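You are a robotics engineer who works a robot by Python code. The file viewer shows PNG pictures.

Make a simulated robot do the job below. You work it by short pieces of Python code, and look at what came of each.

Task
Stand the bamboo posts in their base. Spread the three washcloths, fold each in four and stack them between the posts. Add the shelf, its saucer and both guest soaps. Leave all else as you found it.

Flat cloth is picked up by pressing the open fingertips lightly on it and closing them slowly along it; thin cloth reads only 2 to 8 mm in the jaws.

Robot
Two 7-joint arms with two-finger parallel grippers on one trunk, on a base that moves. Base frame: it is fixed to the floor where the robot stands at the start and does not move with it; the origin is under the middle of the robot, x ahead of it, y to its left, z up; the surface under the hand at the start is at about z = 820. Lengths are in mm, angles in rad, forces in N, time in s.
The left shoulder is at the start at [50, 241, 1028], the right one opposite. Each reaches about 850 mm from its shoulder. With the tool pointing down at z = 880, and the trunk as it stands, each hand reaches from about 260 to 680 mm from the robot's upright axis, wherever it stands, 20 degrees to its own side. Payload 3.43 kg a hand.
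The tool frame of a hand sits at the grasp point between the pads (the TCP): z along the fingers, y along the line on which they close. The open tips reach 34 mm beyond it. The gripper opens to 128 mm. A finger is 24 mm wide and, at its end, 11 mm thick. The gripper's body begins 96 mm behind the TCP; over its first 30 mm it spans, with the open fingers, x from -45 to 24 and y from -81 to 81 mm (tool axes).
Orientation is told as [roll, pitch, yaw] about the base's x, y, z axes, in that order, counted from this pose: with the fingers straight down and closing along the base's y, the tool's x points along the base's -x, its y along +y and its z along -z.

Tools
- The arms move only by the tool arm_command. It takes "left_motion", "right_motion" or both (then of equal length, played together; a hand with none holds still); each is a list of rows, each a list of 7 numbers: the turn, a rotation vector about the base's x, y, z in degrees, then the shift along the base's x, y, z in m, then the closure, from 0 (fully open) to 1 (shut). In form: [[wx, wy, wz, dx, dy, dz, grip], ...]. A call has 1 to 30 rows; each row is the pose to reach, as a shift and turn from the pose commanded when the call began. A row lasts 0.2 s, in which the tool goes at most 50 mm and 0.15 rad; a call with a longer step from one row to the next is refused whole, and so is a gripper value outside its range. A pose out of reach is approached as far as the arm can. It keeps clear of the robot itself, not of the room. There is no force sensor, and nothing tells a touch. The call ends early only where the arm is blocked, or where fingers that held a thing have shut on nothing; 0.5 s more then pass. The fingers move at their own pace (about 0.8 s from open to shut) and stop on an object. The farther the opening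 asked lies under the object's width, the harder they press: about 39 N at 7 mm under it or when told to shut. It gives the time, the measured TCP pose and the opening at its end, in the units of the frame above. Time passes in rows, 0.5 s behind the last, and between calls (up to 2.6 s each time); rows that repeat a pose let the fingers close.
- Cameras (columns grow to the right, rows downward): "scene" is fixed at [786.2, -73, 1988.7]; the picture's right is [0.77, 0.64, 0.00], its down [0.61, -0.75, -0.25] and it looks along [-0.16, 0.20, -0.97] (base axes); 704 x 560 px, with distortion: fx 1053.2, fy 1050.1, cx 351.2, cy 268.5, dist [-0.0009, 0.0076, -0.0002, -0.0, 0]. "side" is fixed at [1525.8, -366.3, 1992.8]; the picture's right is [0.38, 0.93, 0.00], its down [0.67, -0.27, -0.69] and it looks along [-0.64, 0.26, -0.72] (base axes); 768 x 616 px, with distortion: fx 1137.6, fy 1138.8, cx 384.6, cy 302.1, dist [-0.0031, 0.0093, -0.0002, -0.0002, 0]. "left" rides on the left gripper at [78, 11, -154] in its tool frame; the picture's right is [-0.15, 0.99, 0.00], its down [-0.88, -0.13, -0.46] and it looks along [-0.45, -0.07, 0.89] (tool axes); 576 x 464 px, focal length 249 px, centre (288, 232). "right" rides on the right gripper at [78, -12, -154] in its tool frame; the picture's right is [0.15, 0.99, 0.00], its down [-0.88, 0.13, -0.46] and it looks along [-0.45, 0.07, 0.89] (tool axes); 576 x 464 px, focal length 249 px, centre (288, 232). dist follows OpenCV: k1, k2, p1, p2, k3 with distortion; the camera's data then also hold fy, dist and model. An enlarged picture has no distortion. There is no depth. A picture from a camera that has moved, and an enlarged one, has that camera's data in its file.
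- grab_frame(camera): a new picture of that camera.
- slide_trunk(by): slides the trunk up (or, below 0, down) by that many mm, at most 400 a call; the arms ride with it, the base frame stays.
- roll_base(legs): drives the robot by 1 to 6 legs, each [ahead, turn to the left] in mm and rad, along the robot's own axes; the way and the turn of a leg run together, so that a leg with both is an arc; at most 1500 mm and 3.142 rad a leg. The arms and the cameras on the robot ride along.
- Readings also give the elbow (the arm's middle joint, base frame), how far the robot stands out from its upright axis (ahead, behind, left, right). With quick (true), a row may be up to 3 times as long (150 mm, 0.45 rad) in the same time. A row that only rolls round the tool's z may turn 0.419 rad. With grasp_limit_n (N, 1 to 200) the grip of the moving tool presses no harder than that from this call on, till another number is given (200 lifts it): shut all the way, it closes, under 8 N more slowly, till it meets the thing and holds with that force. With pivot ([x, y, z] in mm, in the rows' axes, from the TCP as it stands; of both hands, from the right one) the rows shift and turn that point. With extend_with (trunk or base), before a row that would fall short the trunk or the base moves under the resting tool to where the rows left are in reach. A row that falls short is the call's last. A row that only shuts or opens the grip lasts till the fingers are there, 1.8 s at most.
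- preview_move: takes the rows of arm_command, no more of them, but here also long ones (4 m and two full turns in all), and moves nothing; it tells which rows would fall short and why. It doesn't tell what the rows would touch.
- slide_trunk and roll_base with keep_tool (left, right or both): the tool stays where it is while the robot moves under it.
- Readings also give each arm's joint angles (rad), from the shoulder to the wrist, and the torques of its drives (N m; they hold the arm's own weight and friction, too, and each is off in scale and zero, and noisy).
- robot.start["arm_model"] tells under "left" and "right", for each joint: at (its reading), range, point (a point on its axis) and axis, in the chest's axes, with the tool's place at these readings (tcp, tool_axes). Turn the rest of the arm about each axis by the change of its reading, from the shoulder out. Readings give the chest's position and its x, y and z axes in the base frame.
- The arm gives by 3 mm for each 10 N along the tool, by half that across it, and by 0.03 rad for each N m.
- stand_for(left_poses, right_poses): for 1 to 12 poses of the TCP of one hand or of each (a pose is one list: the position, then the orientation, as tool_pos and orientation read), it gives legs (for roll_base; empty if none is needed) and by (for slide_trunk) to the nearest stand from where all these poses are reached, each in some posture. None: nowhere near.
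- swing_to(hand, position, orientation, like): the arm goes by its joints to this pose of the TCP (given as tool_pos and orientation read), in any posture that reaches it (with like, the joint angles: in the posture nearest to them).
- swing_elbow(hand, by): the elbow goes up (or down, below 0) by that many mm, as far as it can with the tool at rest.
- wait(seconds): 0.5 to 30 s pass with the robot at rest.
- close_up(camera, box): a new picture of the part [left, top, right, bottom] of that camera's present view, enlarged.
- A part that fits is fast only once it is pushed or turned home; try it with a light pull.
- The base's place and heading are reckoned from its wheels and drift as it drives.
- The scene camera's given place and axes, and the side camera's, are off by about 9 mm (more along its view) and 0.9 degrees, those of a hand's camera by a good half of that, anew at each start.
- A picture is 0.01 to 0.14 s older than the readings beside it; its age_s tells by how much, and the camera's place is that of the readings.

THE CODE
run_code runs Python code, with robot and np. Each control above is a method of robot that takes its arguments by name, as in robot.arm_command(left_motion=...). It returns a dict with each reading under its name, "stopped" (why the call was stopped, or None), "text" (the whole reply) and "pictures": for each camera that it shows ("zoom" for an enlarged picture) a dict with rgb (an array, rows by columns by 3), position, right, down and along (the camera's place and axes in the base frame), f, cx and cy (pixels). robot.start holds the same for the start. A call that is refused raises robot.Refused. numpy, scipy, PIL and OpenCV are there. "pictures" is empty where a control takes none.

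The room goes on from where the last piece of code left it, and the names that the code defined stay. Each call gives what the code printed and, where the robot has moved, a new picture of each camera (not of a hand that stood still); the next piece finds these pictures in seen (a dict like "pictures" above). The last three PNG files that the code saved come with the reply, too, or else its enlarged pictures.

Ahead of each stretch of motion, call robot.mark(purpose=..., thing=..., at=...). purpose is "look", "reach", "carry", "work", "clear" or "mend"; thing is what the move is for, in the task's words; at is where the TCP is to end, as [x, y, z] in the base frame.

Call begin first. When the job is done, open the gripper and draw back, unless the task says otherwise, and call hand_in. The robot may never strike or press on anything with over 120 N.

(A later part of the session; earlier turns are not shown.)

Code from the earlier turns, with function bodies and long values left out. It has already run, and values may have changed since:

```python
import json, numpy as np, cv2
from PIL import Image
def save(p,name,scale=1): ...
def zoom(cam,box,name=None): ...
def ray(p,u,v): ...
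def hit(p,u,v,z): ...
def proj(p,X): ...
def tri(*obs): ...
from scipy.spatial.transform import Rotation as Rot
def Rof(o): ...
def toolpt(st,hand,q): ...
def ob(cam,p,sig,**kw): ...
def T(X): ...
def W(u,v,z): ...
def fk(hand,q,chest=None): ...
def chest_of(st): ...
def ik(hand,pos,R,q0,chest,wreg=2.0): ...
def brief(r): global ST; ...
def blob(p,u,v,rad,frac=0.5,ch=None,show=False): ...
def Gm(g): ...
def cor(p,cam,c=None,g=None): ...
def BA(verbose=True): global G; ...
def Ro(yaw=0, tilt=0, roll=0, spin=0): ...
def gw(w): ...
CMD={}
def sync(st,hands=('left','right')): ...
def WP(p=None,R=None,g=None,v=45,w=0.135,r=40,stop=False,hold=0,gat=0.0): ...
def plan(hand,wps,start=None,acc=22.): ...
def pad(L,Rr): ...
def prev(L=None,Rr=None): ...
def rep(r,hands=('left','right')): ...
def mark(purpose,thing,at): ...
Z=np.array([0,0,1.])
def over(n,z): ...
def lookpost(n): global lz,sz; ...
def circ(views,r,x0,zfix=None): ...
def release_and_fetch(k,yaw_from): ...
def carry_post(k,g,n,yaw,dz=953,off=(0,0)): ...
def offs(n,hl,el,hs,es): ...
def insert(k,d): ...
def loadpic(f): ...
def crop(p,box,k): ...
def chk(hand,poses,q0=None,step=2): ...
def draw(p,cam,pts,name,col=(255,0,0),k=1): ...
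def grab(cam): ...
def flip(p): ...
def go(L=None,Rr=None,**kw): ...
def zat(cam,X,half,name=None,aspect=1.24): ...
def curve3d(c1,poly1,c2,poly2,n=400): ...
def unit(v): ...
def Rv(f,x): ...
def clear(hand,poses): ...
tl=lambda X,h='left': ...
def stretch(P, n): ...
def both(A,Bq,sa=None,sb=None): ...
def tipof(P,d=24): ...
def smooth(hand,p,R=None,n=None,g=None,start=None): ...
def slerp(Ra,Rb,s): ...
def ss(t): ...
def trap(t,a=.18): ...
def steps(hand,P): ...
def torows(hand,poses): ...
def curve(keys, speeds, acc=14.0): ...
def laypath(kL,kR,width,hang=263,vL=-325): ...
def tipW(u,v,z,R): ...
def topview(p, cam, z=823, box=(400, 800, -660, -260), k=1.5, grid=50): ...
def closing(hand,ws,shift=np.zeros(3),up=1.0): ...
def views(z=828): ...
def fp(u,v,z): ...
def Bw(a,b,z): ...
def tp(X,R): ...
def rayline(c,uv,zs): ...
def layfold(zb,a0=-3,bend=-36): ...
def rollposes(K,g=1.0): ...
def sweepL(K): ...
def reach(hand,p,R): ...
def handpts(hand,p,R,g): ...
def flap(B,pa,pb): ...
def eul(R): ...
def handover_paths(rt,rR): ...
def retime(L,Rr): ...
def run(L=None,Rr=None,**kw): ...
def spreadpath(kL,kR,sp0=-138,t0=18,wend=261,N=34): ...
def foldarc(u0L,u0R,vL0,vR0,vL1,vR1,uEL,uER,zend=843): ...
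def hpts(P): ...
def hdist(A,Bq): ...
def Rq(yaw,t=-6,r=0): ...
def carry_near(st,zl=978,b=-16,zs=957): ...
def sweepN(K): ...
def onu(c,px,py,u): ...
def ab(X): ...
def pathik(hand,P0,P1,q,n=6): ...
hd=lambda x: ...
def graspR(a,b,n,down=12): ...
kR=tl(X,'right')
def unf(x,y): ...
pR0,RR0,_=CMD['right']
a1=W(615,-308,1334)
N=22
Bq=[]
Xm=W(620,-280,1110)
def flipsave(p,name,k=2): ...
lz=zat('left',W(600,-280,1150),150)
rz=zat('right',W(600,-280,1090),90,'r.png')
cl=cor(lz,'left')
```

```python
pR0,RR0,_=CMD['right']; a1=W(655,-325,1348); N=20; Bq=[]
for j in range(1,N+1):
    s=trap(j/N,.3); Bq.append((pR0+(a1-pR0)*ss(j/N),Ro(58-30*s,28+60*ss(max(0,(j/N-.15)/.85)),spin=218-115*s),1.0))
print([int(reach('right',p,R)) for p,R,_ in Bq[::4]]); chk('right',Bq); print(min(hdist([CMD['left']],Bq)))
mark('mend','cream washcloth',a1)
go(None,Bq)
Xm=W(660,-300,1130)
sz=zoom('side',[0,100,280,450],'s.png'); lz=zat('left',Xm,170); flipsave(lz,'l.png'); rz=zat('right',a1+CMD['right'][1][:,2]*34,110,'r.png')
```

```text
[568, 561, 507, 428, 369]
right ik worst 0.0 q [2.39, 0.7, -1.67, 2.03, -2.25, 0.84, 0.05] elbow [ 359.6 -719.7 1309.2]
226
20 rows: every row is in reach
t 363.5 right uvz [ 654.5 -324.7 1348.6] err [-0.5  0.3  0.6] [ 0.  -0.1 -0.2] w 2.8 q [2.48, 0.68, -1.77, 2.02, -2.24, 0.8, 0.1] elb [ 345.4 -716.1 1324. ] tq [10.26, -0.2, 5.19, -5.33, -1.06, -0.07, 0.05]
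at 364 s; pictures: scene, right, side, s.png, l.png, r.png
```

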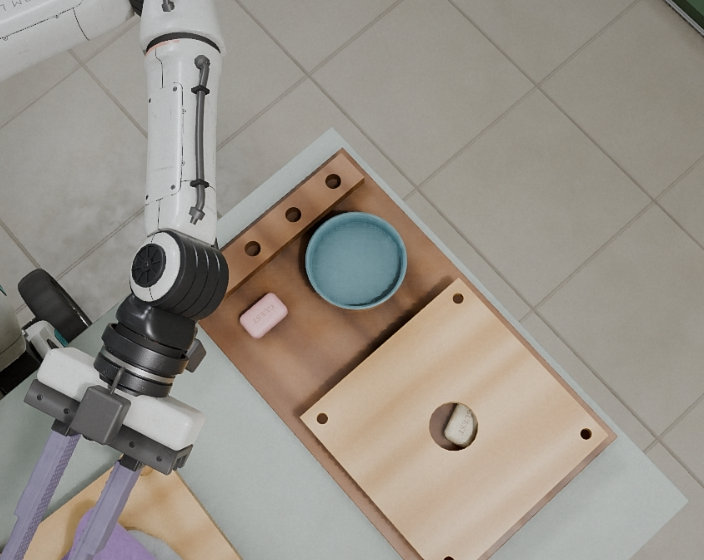

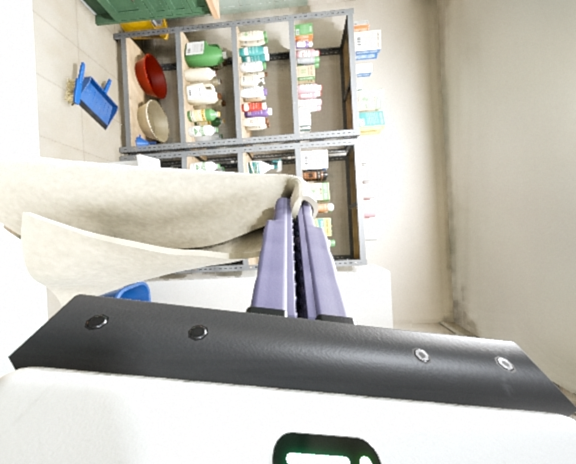

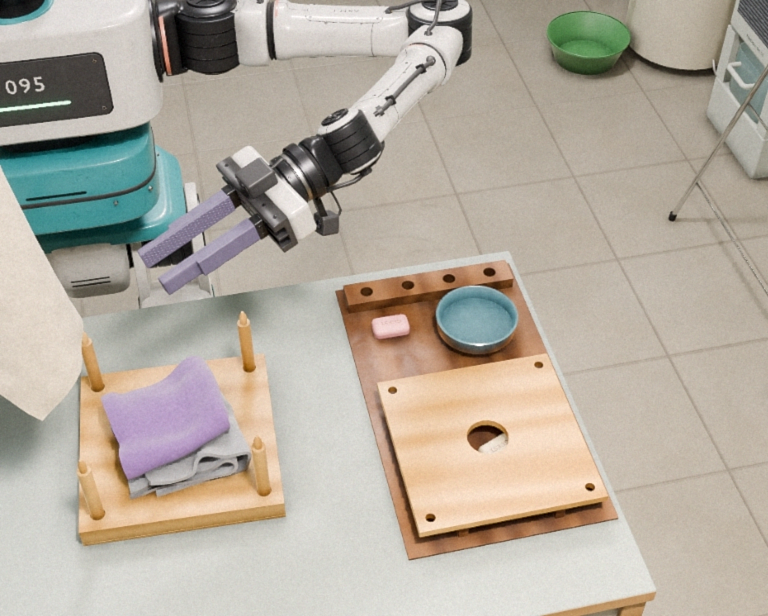

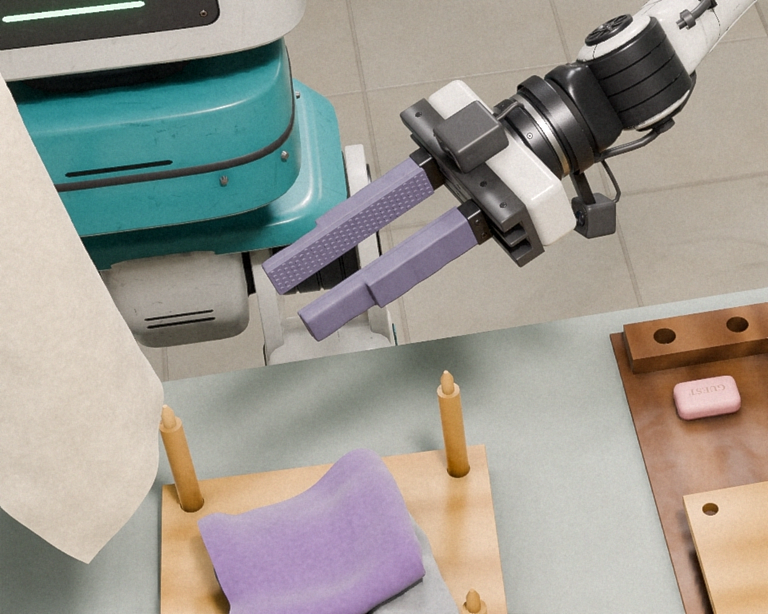

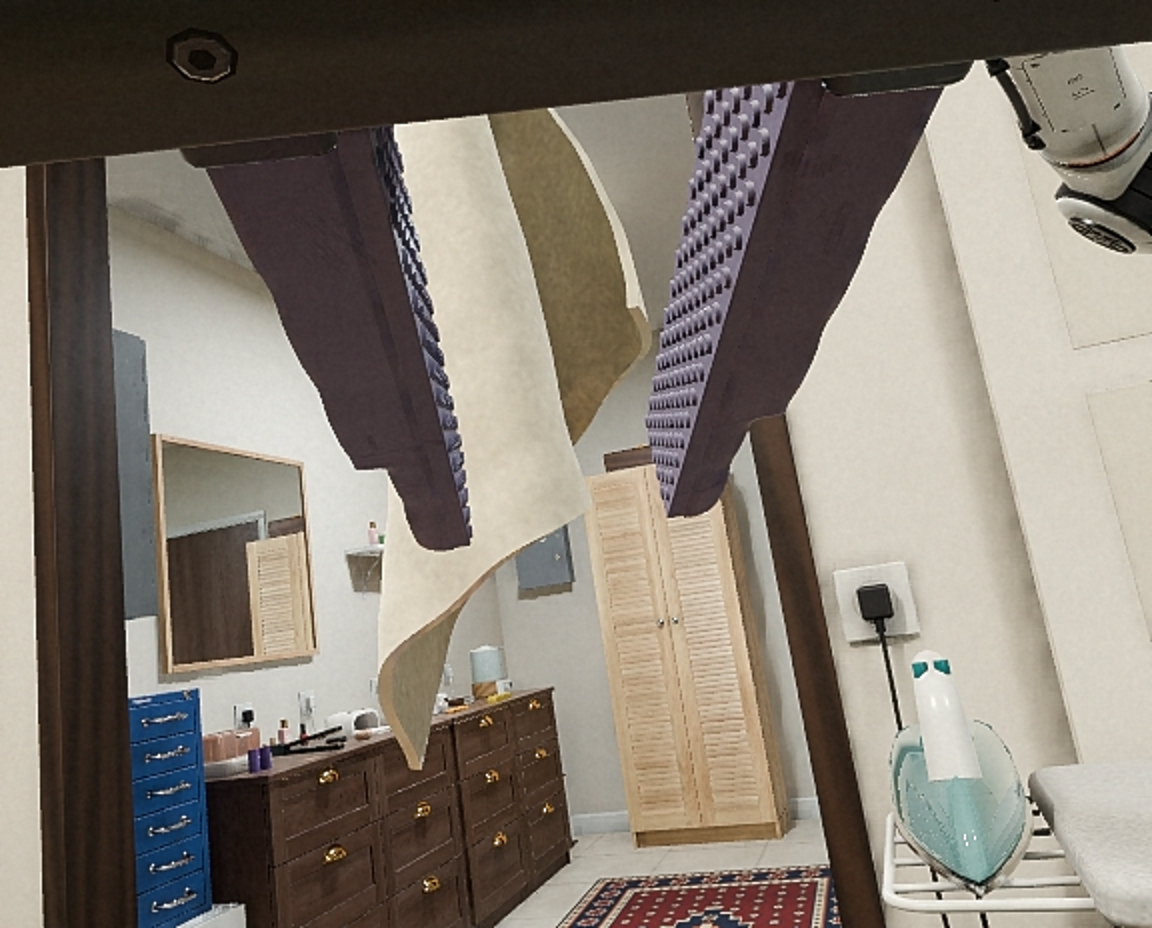

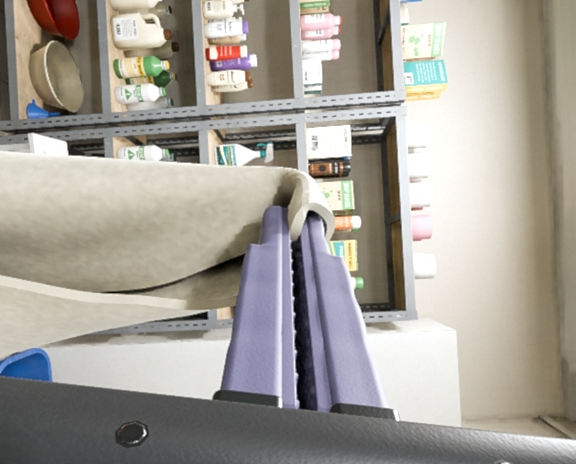

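```python
lz=zat('left',W(640,-270,1130),80); flipsave(lz,'l.png'); rz=zoom('right',[0,150,180,300],'r.png')
X,e=tri((cor(grab('right'),'right'),22,213),(cor(lz,'left'),288,232)); print(T(X),e)
```

```text
[ 654.6 -301.7 1141. ] [8.0, 8.0]
at 364 s; pictures: l.png, r.png
```

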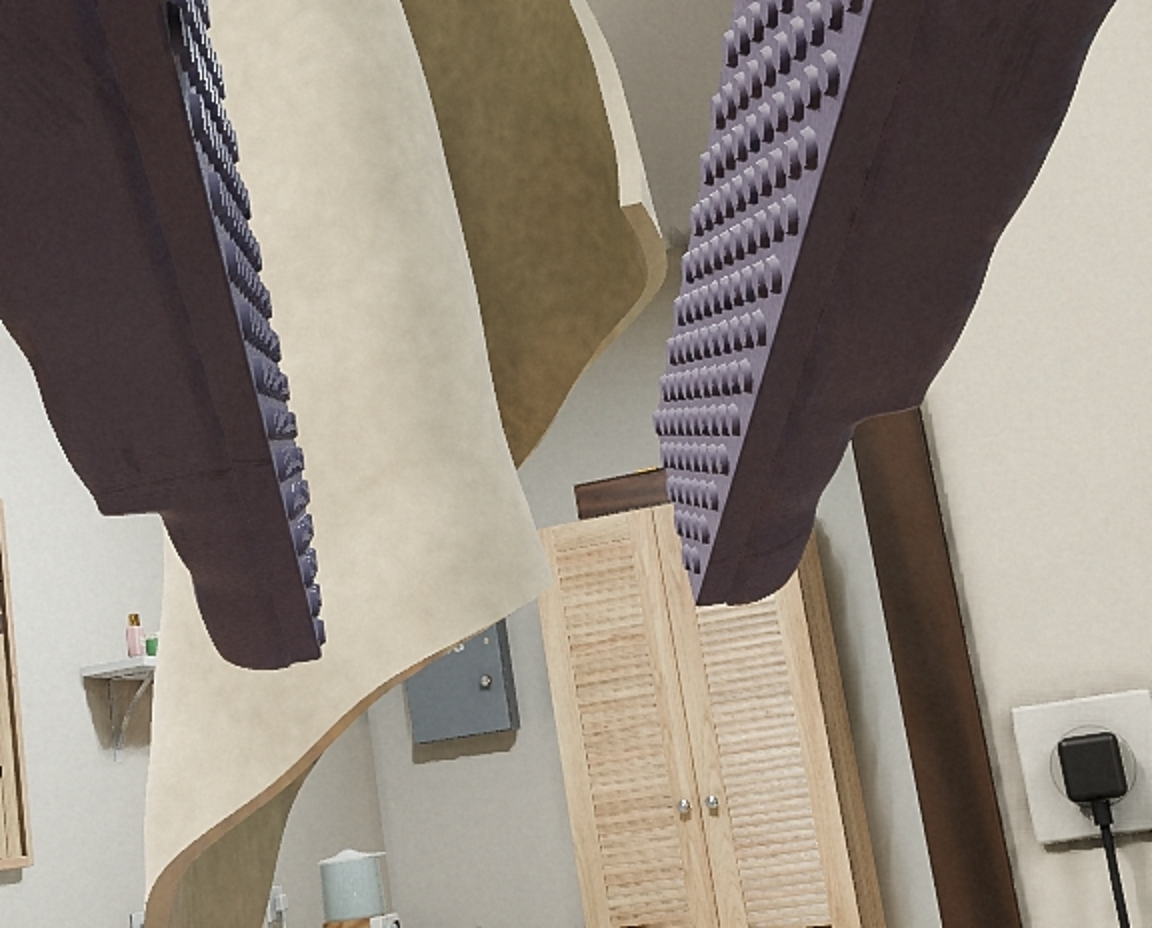

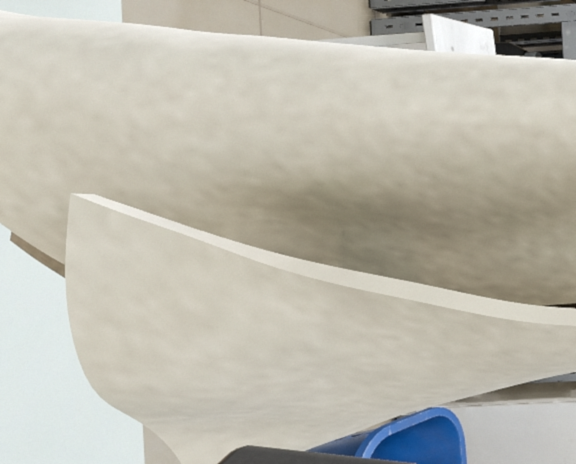

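```python
cl,cr_=cor(lz,'left'),cor(rz,'right')
C,e=tri((cl,*unf(631,205)),(cr_,83,194)); print('C',T(C),e)
print('up'); Eu=curve3d(cl,[unf(*q) for q in ((627,160),(615,110),(600,55),(582,5))],cr_,[(83,194),(150,218),(220,243),(290,264),(370,283),(450,302),(570,318)])
print('bottom'); Eb=curve3d(cr_,[(69,230),(67,280),(72,330),(90,380),(130,418)],cl,[unf(*q) for q in ((631,205),(645,228),(655,255),(653,285),(628,320),(590,365),(555,415),(520,465))])
flap(C,Eb[1],Eu[1])
Ain,e=tri((cl,*unf(550,585)),(cr_,12,236)); print('A?',T(Ain),e)
```

```text
C [ 630.3 -303.8 1184.5] [0.6, 0.6]
up
   (262.5, 384.0) [ 629.9 -307.1 1194.4] [0.0, 0.0]
   (268.5, 409.0) [ 631.9 -313.  1207.7] [0.0, 0.0]
   (276.0, 436.5) [ 634.4 -319.  1222.6] [0.0, 0.0]
   (285.0, 461.5) [ 637.5 -323.7 1236.7] [0.1, 0.1]
bottom
   (69, 230) [ 629.9 -310.8 1182.6] [0.0, 0.0]
   (67, 280) [ 630.8 -320.7 1180.7] [0.0, 0.0]
   (72, 330) [ 633.2 -330.9 1178.3] [0.0, 0.0]
   (90, 380) [ 636.2 -341.7 1178.2] [0.0, 0.0]
   (130, 418) [ 636.6 -350.  1186.3] [0.0, 0.0]
edge a (-89, -13) edge b (-80, 68) diag (-86, 28) normal (-178, 3) angle 81
A? [ 663.8 -309.3 1117.9] [5.5, 5.5]
at 364 s; pictures: none, as the robot has not moved
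```

```python
RLg=Ro(-86,77,spin=0); f=RLg[:,2]
tg=C-f*8-RLg[:,0]*6+W(-1,0,0)
A=plan('left',[WP(tg-f*62,RLg,gw(36),v=24,r=25),WP(tg,RLg,v=13)],acc=10)
chk('left',A); print(T(tg),min(hdist(A,[CMD['right']])))
mark('reach','cream washcloth',tg)
go(A,None)
lz=zat('left',C,55); flipsave(lz,'l.png',1); rz=zoom('right',[0,130,180,280],'r.png')
```

```text
left ik worst 0.0 q [1.81, 0.81, -1.51, 1.71, 2.7, -0.7, -0.94] elbow [ 423.6  156.8 1181.5]
[ 628.9 -297.4 1192.2] 98
12 rows: every row is in reach
t 366.8 left uvz [ 628.7 -297.2 1191.5] err [-0.1  0.2 -0.7] [ 0.   0.4 -0.1] w 36.0 q [1.6, 0.78, -1.24, 1.71, 2.44, -0.79, -0.76] elb [ 434.5  151.1 1142. ] tq [11.67, 0.01, 6.57, -0.04, 0.49, 0.71, 0.02]
at 368 s; pictures: scene, left, side, l.png, r.png
```

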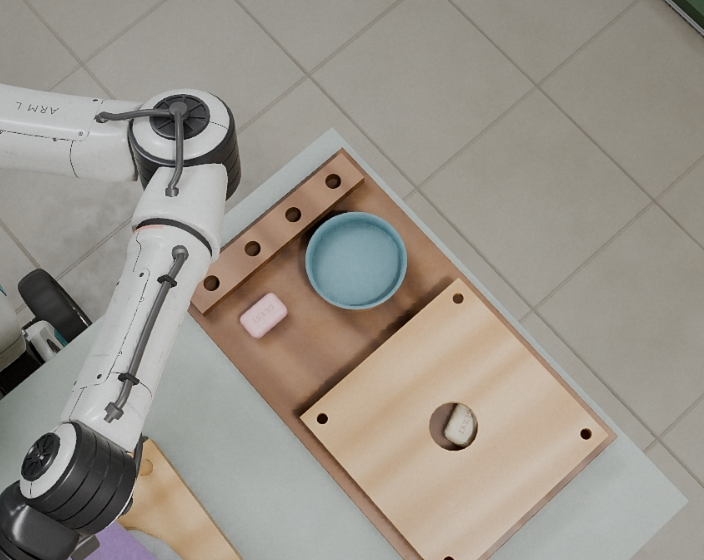

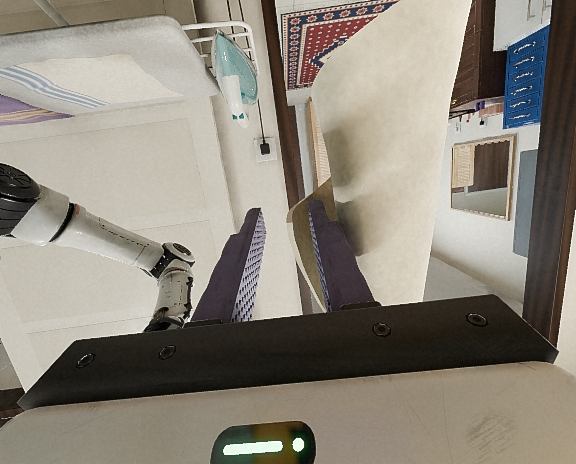

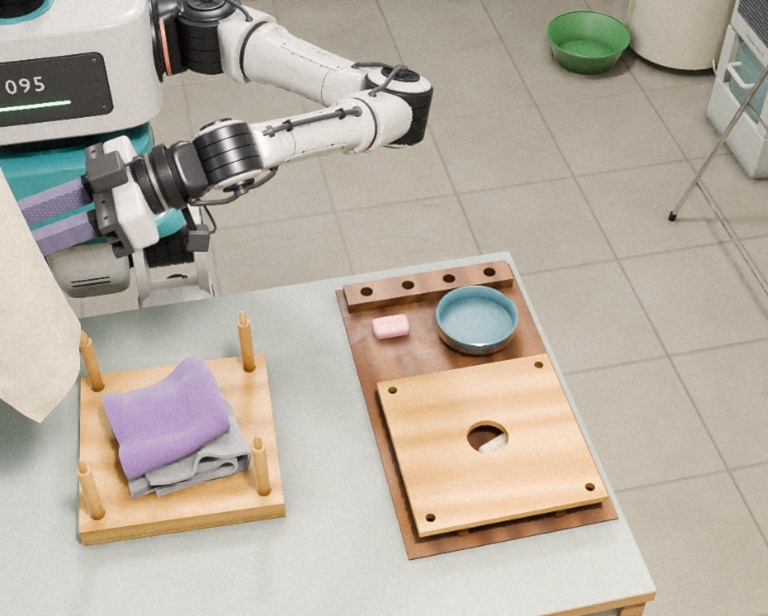

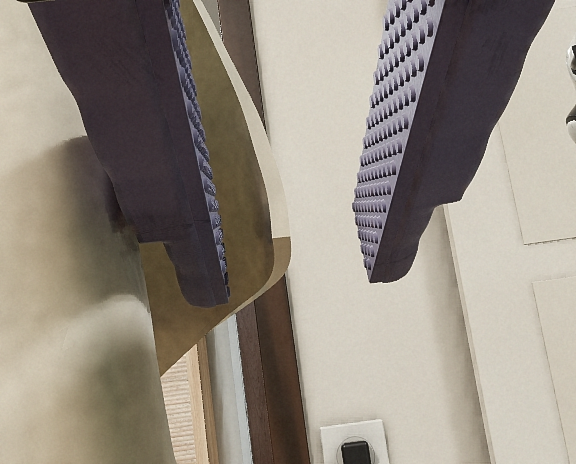

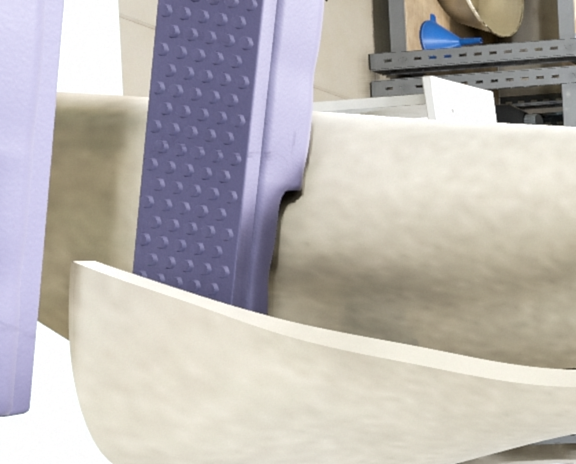

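```python
X,e=tri((cor(lz,'left'),576-281,464-237),(cor(rz,'right'),85,262)); print(T(X),e,tl(X,'left'))
kL=tl(X,'left'); kL[1]=0
assert kL[2]<16 and -4<kL[0]<14
run([(CMD['left'][0],CMD['left'][1],1.0)],None,grasp_limit_n=25)
pL0,RL0,_=CMD['left']; pR0,RR0,_=CMD['right']
c0=pL0+RL0@kL; b0=pR0+RR0@kR; d0=b0-c0
RL2=Ro(-18,48,spin=45); c1=W(665,-135,1335); RR2=Ro(62,72,spin=150); b1=W(640,-275,1262); d1=b1-c1
ax=np.cross(d0,d1); ang=np.arctan2(np.linalg.norm(ax),d0@d1); ax=unit(ax); N=18; A=[];Bq=[]
for j in range(1,N+1):
    s=trap(j/N,.28); R=slerp(RL0,RL2,s); c=c0+(c1-c0)*s; A.append((c-R@kL,R,1.0))
    d=Rot.from_rotvec(ax*ang*s).apply(unit(d0))*(np.linalg.norm(d0)+(np.linalg.norm(d1)-np.linalg.norm(d0))*min(1,2*s))
    R2=slerp(RR0,RR2,s); Bq.append((c+d-R2@kR,R2,1.0))
print(np.linalg.norm(d0),np.linalg.norm(d1),hdist(A,Bq),[int(T(p)[2]) for p,_,_ in Bq]); qL=chk('left',A); qR=chk('right',Bq); pv=prev(A,Bq)
rz=zat('right',pR0+RR0[:,2]*25,40,'r.png')
```

```text
[ 631.9 -304.8 1183.9] [0.1, 0.1] [6.4 2.5 9.2]
t 369.3 left uvz [ 629.1 -296.8 1191.9] err [ 0.2  0.6 -0.3] [ 0.   0.4 -0.1] w 2.9 q [1.6, 0.78, -1.24, 1.7, 2.44, -0.79, -0.76] elb [ 434.5  151.1 1142. ] tq [11.55, 0.07, 6.66, 0.09, 0.54, 0.63, 0.01]
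167.87636324677064 159.85618536672266 [100, 104, 109, 110, 106, 106, 109, 100, 93, 89, 87, 88, 91, 95, 99, 102, 104, 104] [1348, 1351, 1354, 1357, 1358, 1356, 1352, 1345, 1336, 1327, 1316, 1304, 1292, 1281, 1274, 1269, 1266, 1265]
left ik worst 0.0 q [2.47, 0.67, -1.57, 1.48, 1.78, -1.48, -0.17] elbow [ 360.9  122.5 1328.4]
right ik worst 0.0 q [2.15, 0.75, -1.61, 1.83, -1.12, 0.55, -0.46] elbow [ 387.5 -732.8 1259.5]
18 rows: every row is in reach
at 370 s; pictures: scene, left, side, r.png
```

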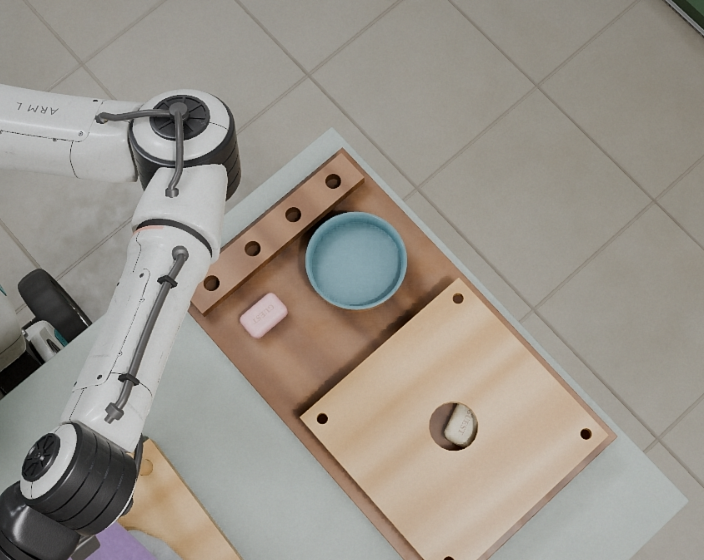

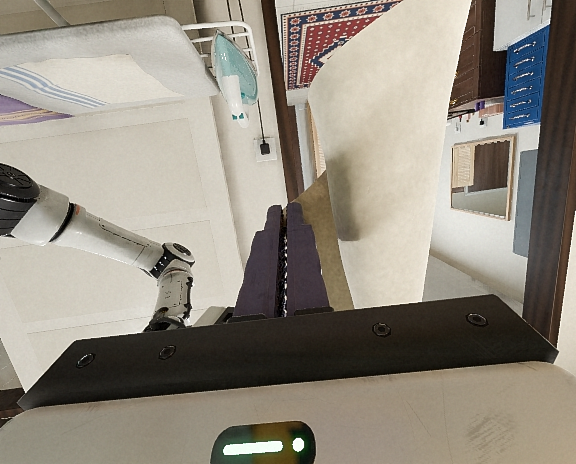

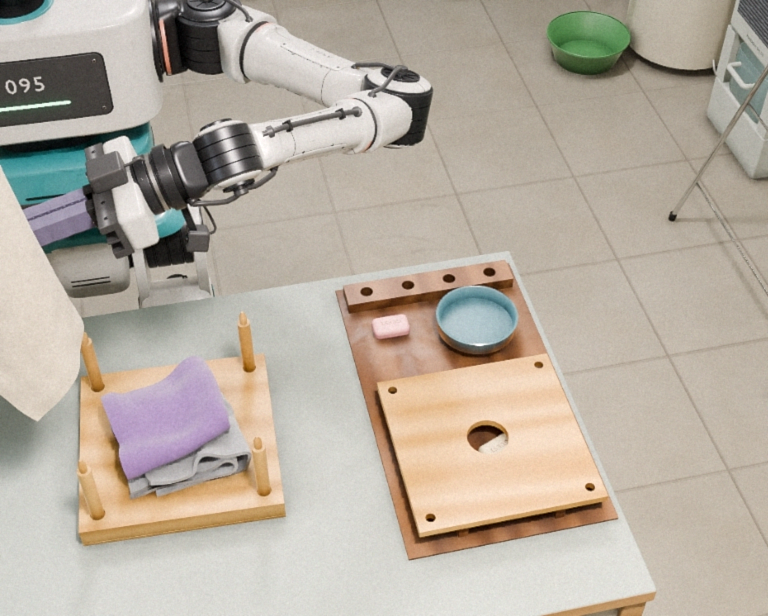

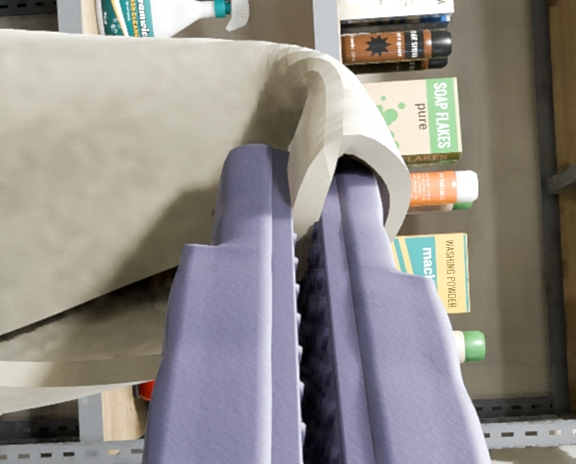

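```python
c1=W(650,-110,1335); b1=c1+W(8,-112,-62); d1=b1-c1; RR2=Ro(64,74,spin=160)
ax=np.cross(d0,d1); ang=np.arctan2(np.linalg.norm(ax),d0@d1); ax=unit(ax); N=22; A=[];Bq=[]
for j in range(1,N+1):
    t=j/N; s=trap(t,.25); R=Ro(-86+78*s,77-47*s,spin=-35*s*s); c=c0+(c1-c0)*s; A.append((c-R@kL,R,1.0))
    d=Rot.from_rotvec(ax*ang*s).apply(unit(d0))*(np.linalg.norm(d0)+(np.linalg.norm(d1)-np.linalg.norm(d0))*s)
    R2=slerp(RR0,RR2,s); Bq.append((c+d-R2@kR,R2,1.0))
print(np.linalg.norm(d1),hdist(A,Bq),[int(T(p)[2]) for p,_,_ in Bq]); qL=chk('left',A); qR=chk('right',Bq)
e=Bq[-1]; a0=A[-1][0]; a1=W(625,-60,1338); N=20; A2=[A[-1]]*3
for j in range(1,N+1):
    s=trap(j/N,.35); A2.append((a0+(a1-a0)*ss(j/N*1.4),Ro(-8*(1-s),30-12*ss(j/N*1.6),spin=-35-103*s),1.0))
B2=plan('right',[WP(g=gw(42),hold=1),WP(e[0]-e[1][:,2]*62,r=35,v=20),WP(W(640,-300,1160),Ro(76,77,spin=175),gw(44),r=60,v=18),WP(W(668,-235,1112),Ro(86,79,spin=180),v=12)],start=e,acc=8)
print(len(A2),len(B2),hdist(A2,B2)); chk('left',A2,qL); chk('right',B2,qR)
A2,B2=pad(A2,B2); pv=prev(A+A2,Bq+B2)
```

```text
128.26534995859168 [99, 101, 103, 106, 107, 104, 104, 101, 89, 77, 67, 58, 53, 53, 57, 65, 76, 85, 85, 84, 84, 85] [1348, 1349, 1350, 1352, 1352, 1351, 1349, 1345, 1340, 1333, 1326, 1319, 1312, 1304, 1297, 1291, 1285, 1281, 1278, 1277, 1276, 1276]
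left ik worst 0.0 q [2.58, 0.47, -1.79, 1.1, 2.01, -1.74, 1.14] elbow [ 355.6   69.4 1367.5]
right ik worst 0.0 q [2.11, 0.58, -1.58, 1.69, -1.14, 0.5, -0.29] elbow [ 418.7 -690.7 1266.1]
23 20 [85, 85, 89, 99, 115, 135, 150, 166, 184, 202, 220, 225, 227, 227, 226, 225, 222, 220, 219, 219, 219, 218, 218]
left ik worst 0.0 q [2.68, 0.41, -2.07, 0.95, 2.23, -1.88, 2.88] elbow [ 339.4   54.9 1383.8]
right ik worst 0.0 q [1.44, 0.57, -1.29, 1.53, -0.7, 0.7, -0.99] elbow [ 457.4 -687.9 1098.4]
45 rows: every row is in reach
at 370 s; pictures: scene, side
```

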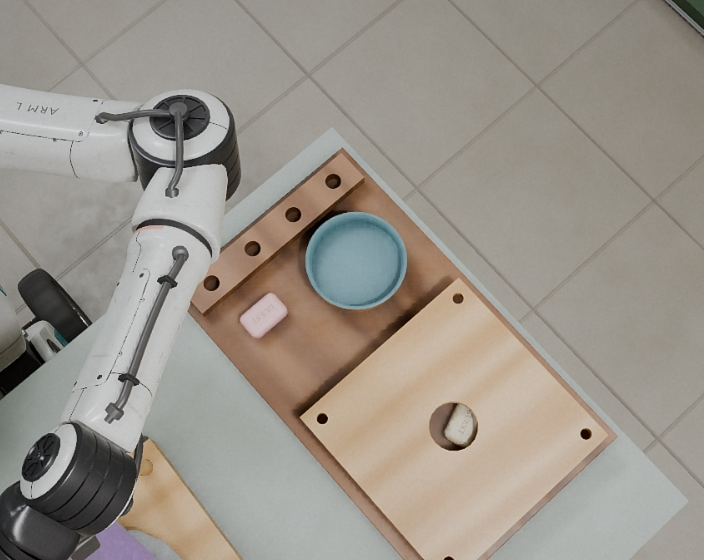

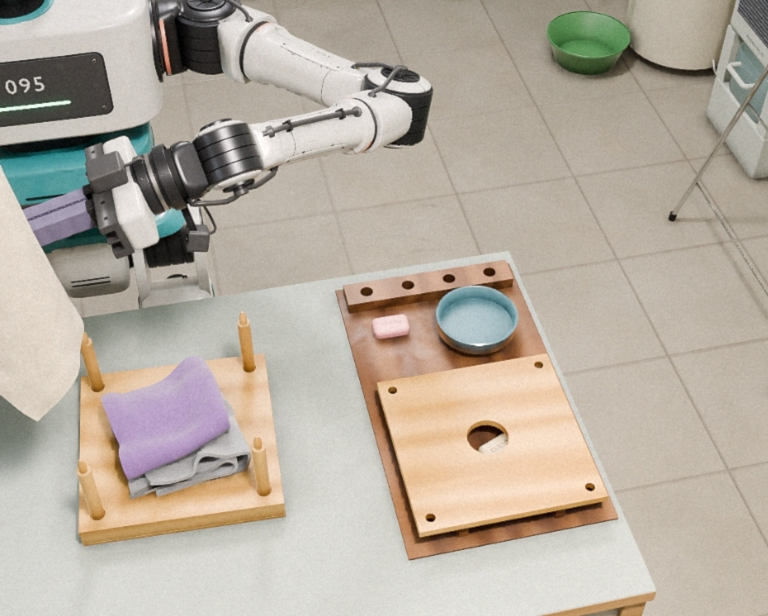

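```python
def hd2(A,Bq):
    A,Bq=pad(A,Bq); return [int(np.linalg.norm(handpts('left',*a)[:,None]-handpts('right',*b)[None],axis=2).min()) for a,b in zip(A,Bq)]
print(hd2(A,Bq))
def swap(lagL,leadR,du):
    A=[];Bq=[]
    for j in range(1,23):
        t=j/22; s=trap(t,.25); sl=s**lagL; R=Ro(-86+78*sl,77-47*s,spin=-35*s*s); c=c0+(c1-c0)*s; A.append((c-R@kL,R,1.0))
        d=Rot.from_rotvec(ax*ang*s).apply(unit(d0))*(np.linalg.norm(d0)+(np.linalg.norm(d1)-np.linalg.norm(d0))*s*s)+W(du*np.sin(np.pi*s),0,0)
        R2=slerp(RR0,RR2,min(1,s*leadR)); Bq.append((c+d-R2@kR,R2,1.0))
    return A,Bq
for a_ in ((1,1,0),(1.8,1,0),(1.8,1.6,0),(1,1.6,0),(2.5,1.6,0)):
    X_=swap(*a_); print(a_,min(hd2(*X_)),min(hdist(*X_)))
```

```text
[104, 106, 110, 115, 123, 125, 120, 114, 107, 100, 94, 90, 87, 86, 87, 86, 83, 81, 80, 79, 79, 78]
(1, 1, 0) 78 61
(1.8, 1, 0) 78 63
(1.8, 1.6, 0) 78 58
(1, 1.6, 0) 78 57
(2.5, 1.6, 0) 78 59
at 370 s; pictures: none, as the robot has not moved
```

```python
A,Bq=swap(1,1,0)
mark('mend','cream washcloth',A[-1][0])
go(A,Bq)
Xm=W(650,-160,1230)
sz=zat('side',Xm,170,'s.png'); rz=zat('right',Xm+Z*50,110,'r.png'); lz=zat('left',Xm+Z*40,110,'l.png')
```

```text
22 rows: every row is in reach
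t 374.7 left uvz [ 650.8 -106.1 1344.9] err [ 0.4  0.3 -0.7] [ 0.1  0.1 -0.2] w 2.9 q [2.61, 0.46, -1.84, 1.1, 2.04, -1.72, 1.13] elb [ 350.5   68.7 1371. ] tq [10.12, -1.36, 3.42, -2.9, -0.63, 0.47, 0.09]
t 374.7 right uvz [ 654.5 -229.  1276.9] err [0.4 0.3 0.7] [-0.1  0.  -0. ] w 2.8 q [2.15, 0.58, -1.63, 1.69, -1.08, 0.48, -0.33] elb [ 414.1 -689.9 1275. ] tq [11.97, 0.84, 6.34, -3.01, 0.04, -1.03, -0.01]
at 378 s; pictures: scene, right, left, side, s.png, r.png, l.png
```

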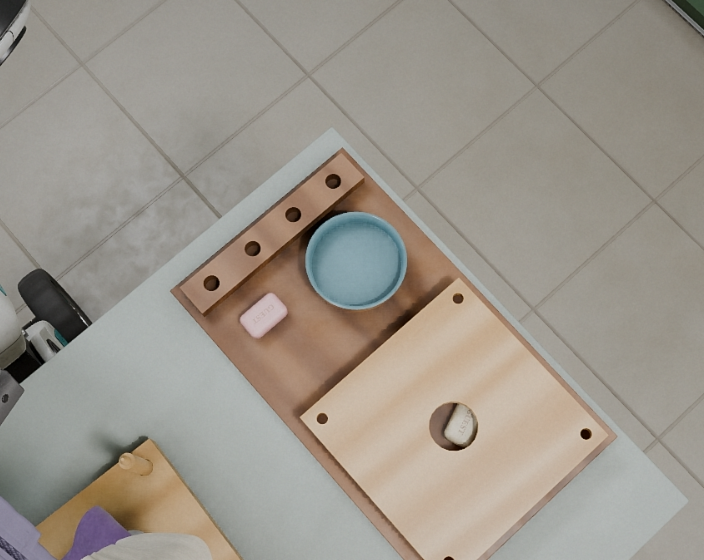

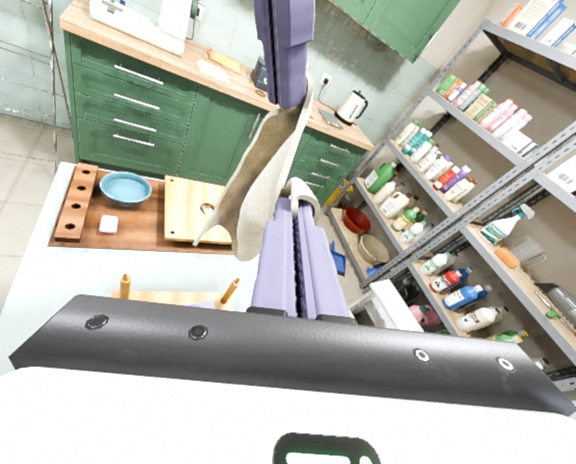

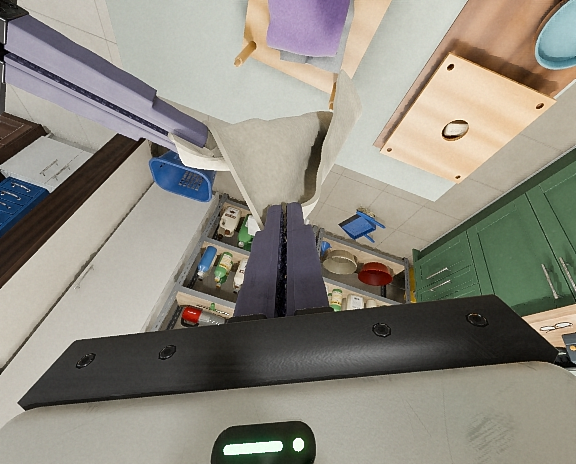

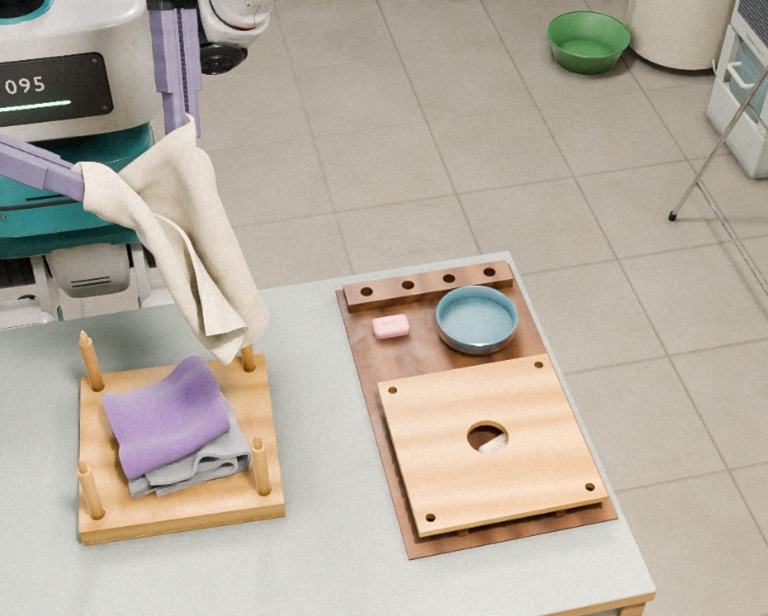

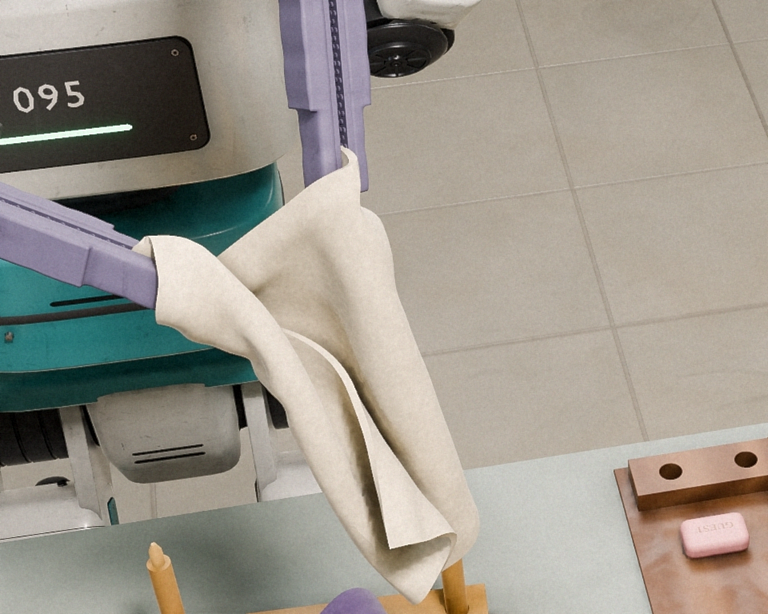

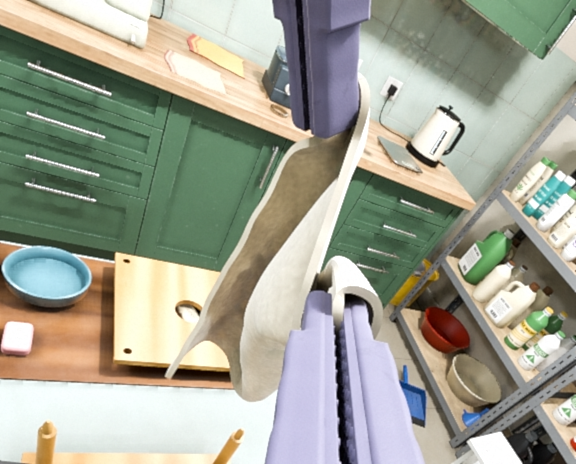

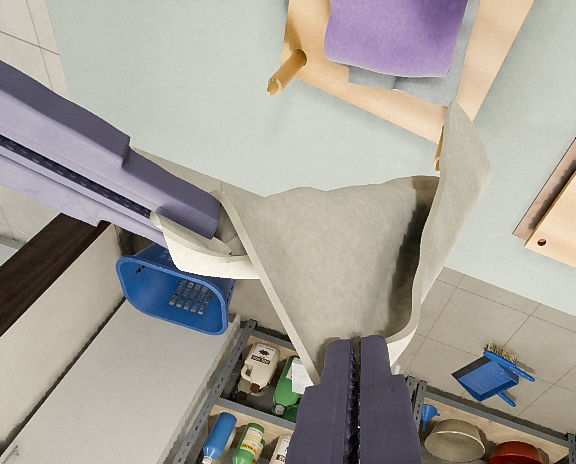

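```python
mark('mend','cream washcloth',B2[-1][0])
go(A2,B2)
Cg=W(675,-95,1105)
sz=zat('side',W(640,-70,1180),190,'s.png'); lz=zat('left',Cg,110,'l.png'); rz=zat('right',Cg,130,'r.png')
```

```text
23 rows: every row is in reach
t 384.4 left uvz [ 625.7  -59.8 1337.6] err [ 0.7  0.2 -0.4] [0.  0.1 0.2] w 2.8 q [2.7, 0.4, -2.12, 0.95, 2.26, -1.87, 2.87] elb [ 336.    52.2 1387. ] tq [9.69, -1.88, 2.72, -2.99, -0.33, 0.32, 0.11]
t 384.4 right uvz [ 667.6 -234.5 1112.8] err [-0.4  0.5  0.8] [-0.  -0.1 -0.1] w 44.8 q [1.47, 0.57, -1.33, 1.54, -0.66, 0.68, -1.01] elb [ 456.5 -689.1 1105. ] tq [15.08, 1.16, 7.47, 0.58, 0.59, -0.56, -0.07]
at 387 s; pictures: scene, right, left, side, s.png, l.png, r.png
```

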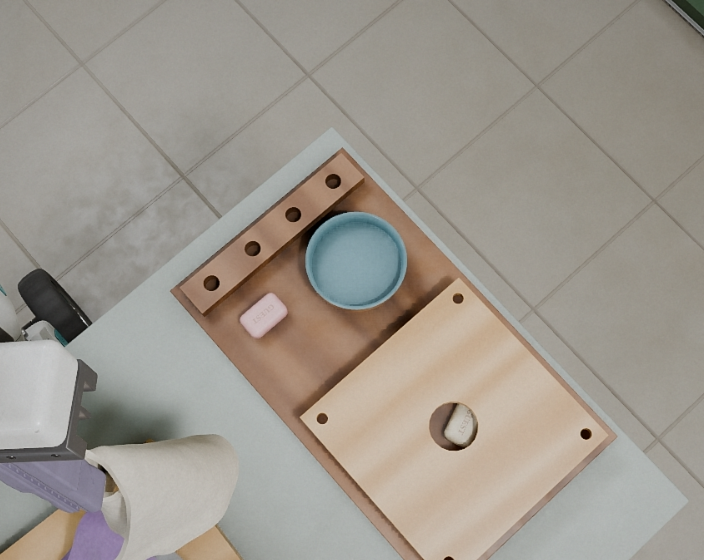

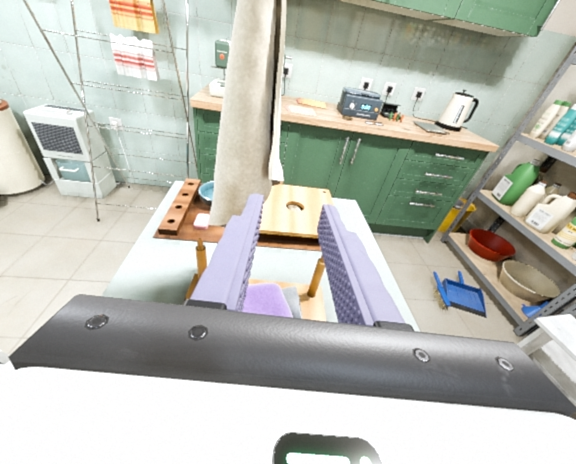

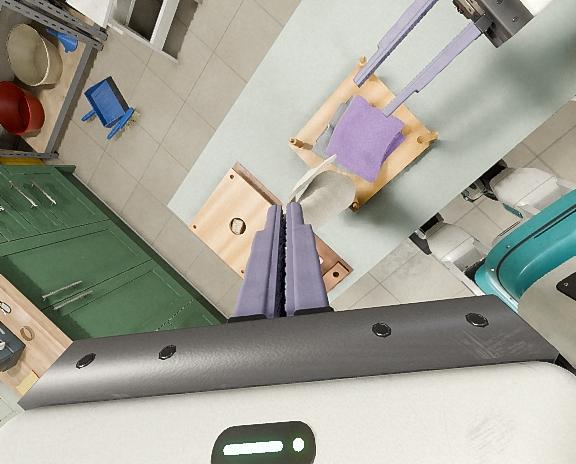

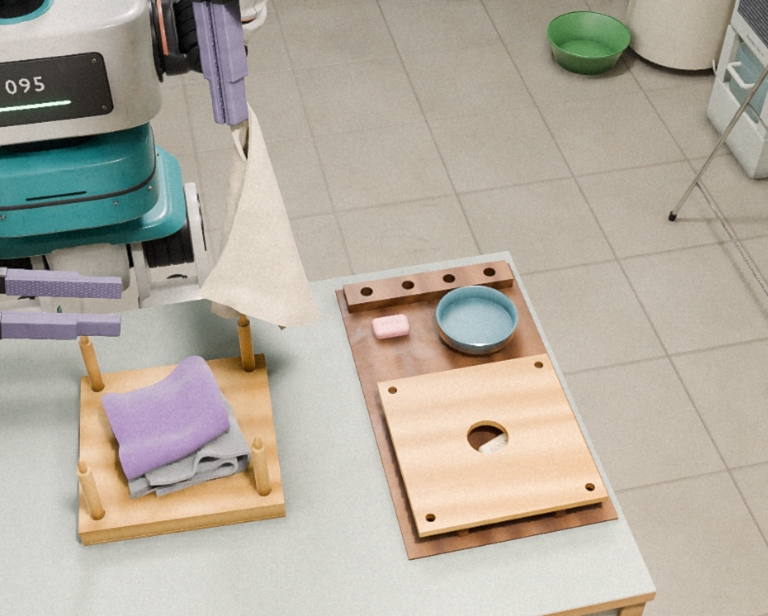

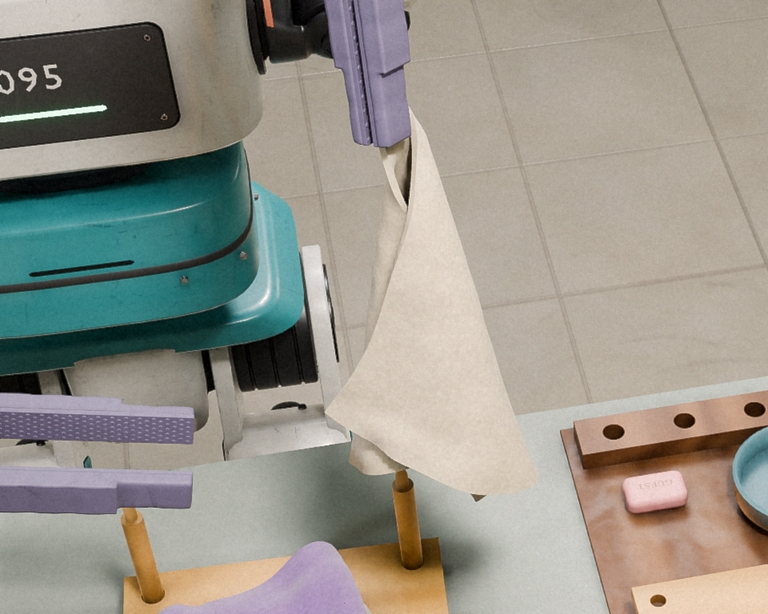

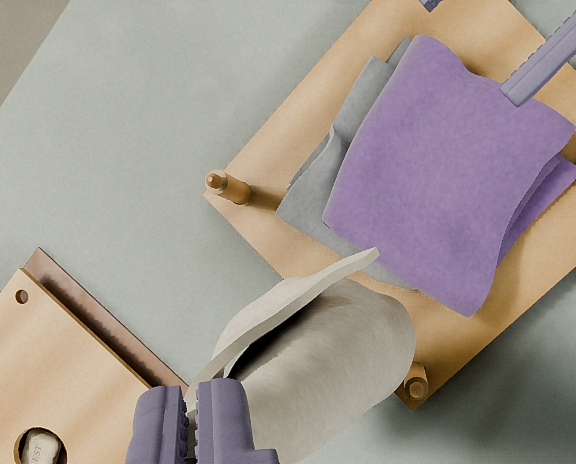

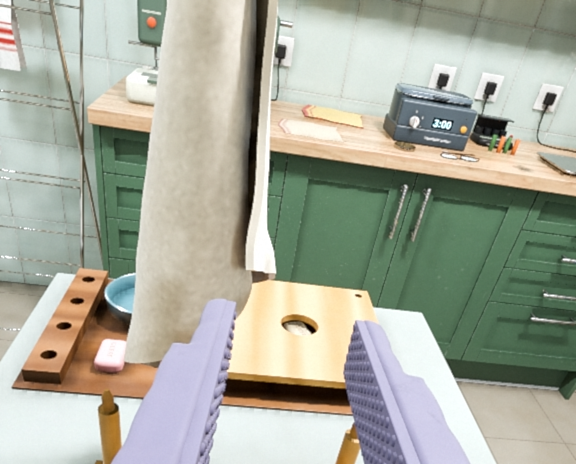

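```python
C,e=tri((cor(sz,'side'),325,413),(cor(lz,'left'),378,252),(cor(rz,'right'),250,268)); print(T(C),e)
robot.wait(seconds=2.0)
sz=zat('side',C+Z*10,80,'s.png'); lz=zat('left',C,70,'l.png'); rz=zat('right',C,60,'r.png')
```

```text
[ 644.8 -117.5 1096.5] [4.7, 6.3, 10.2]
at 389 s; pictures: scene, side, s.png, l.png, r.png
```

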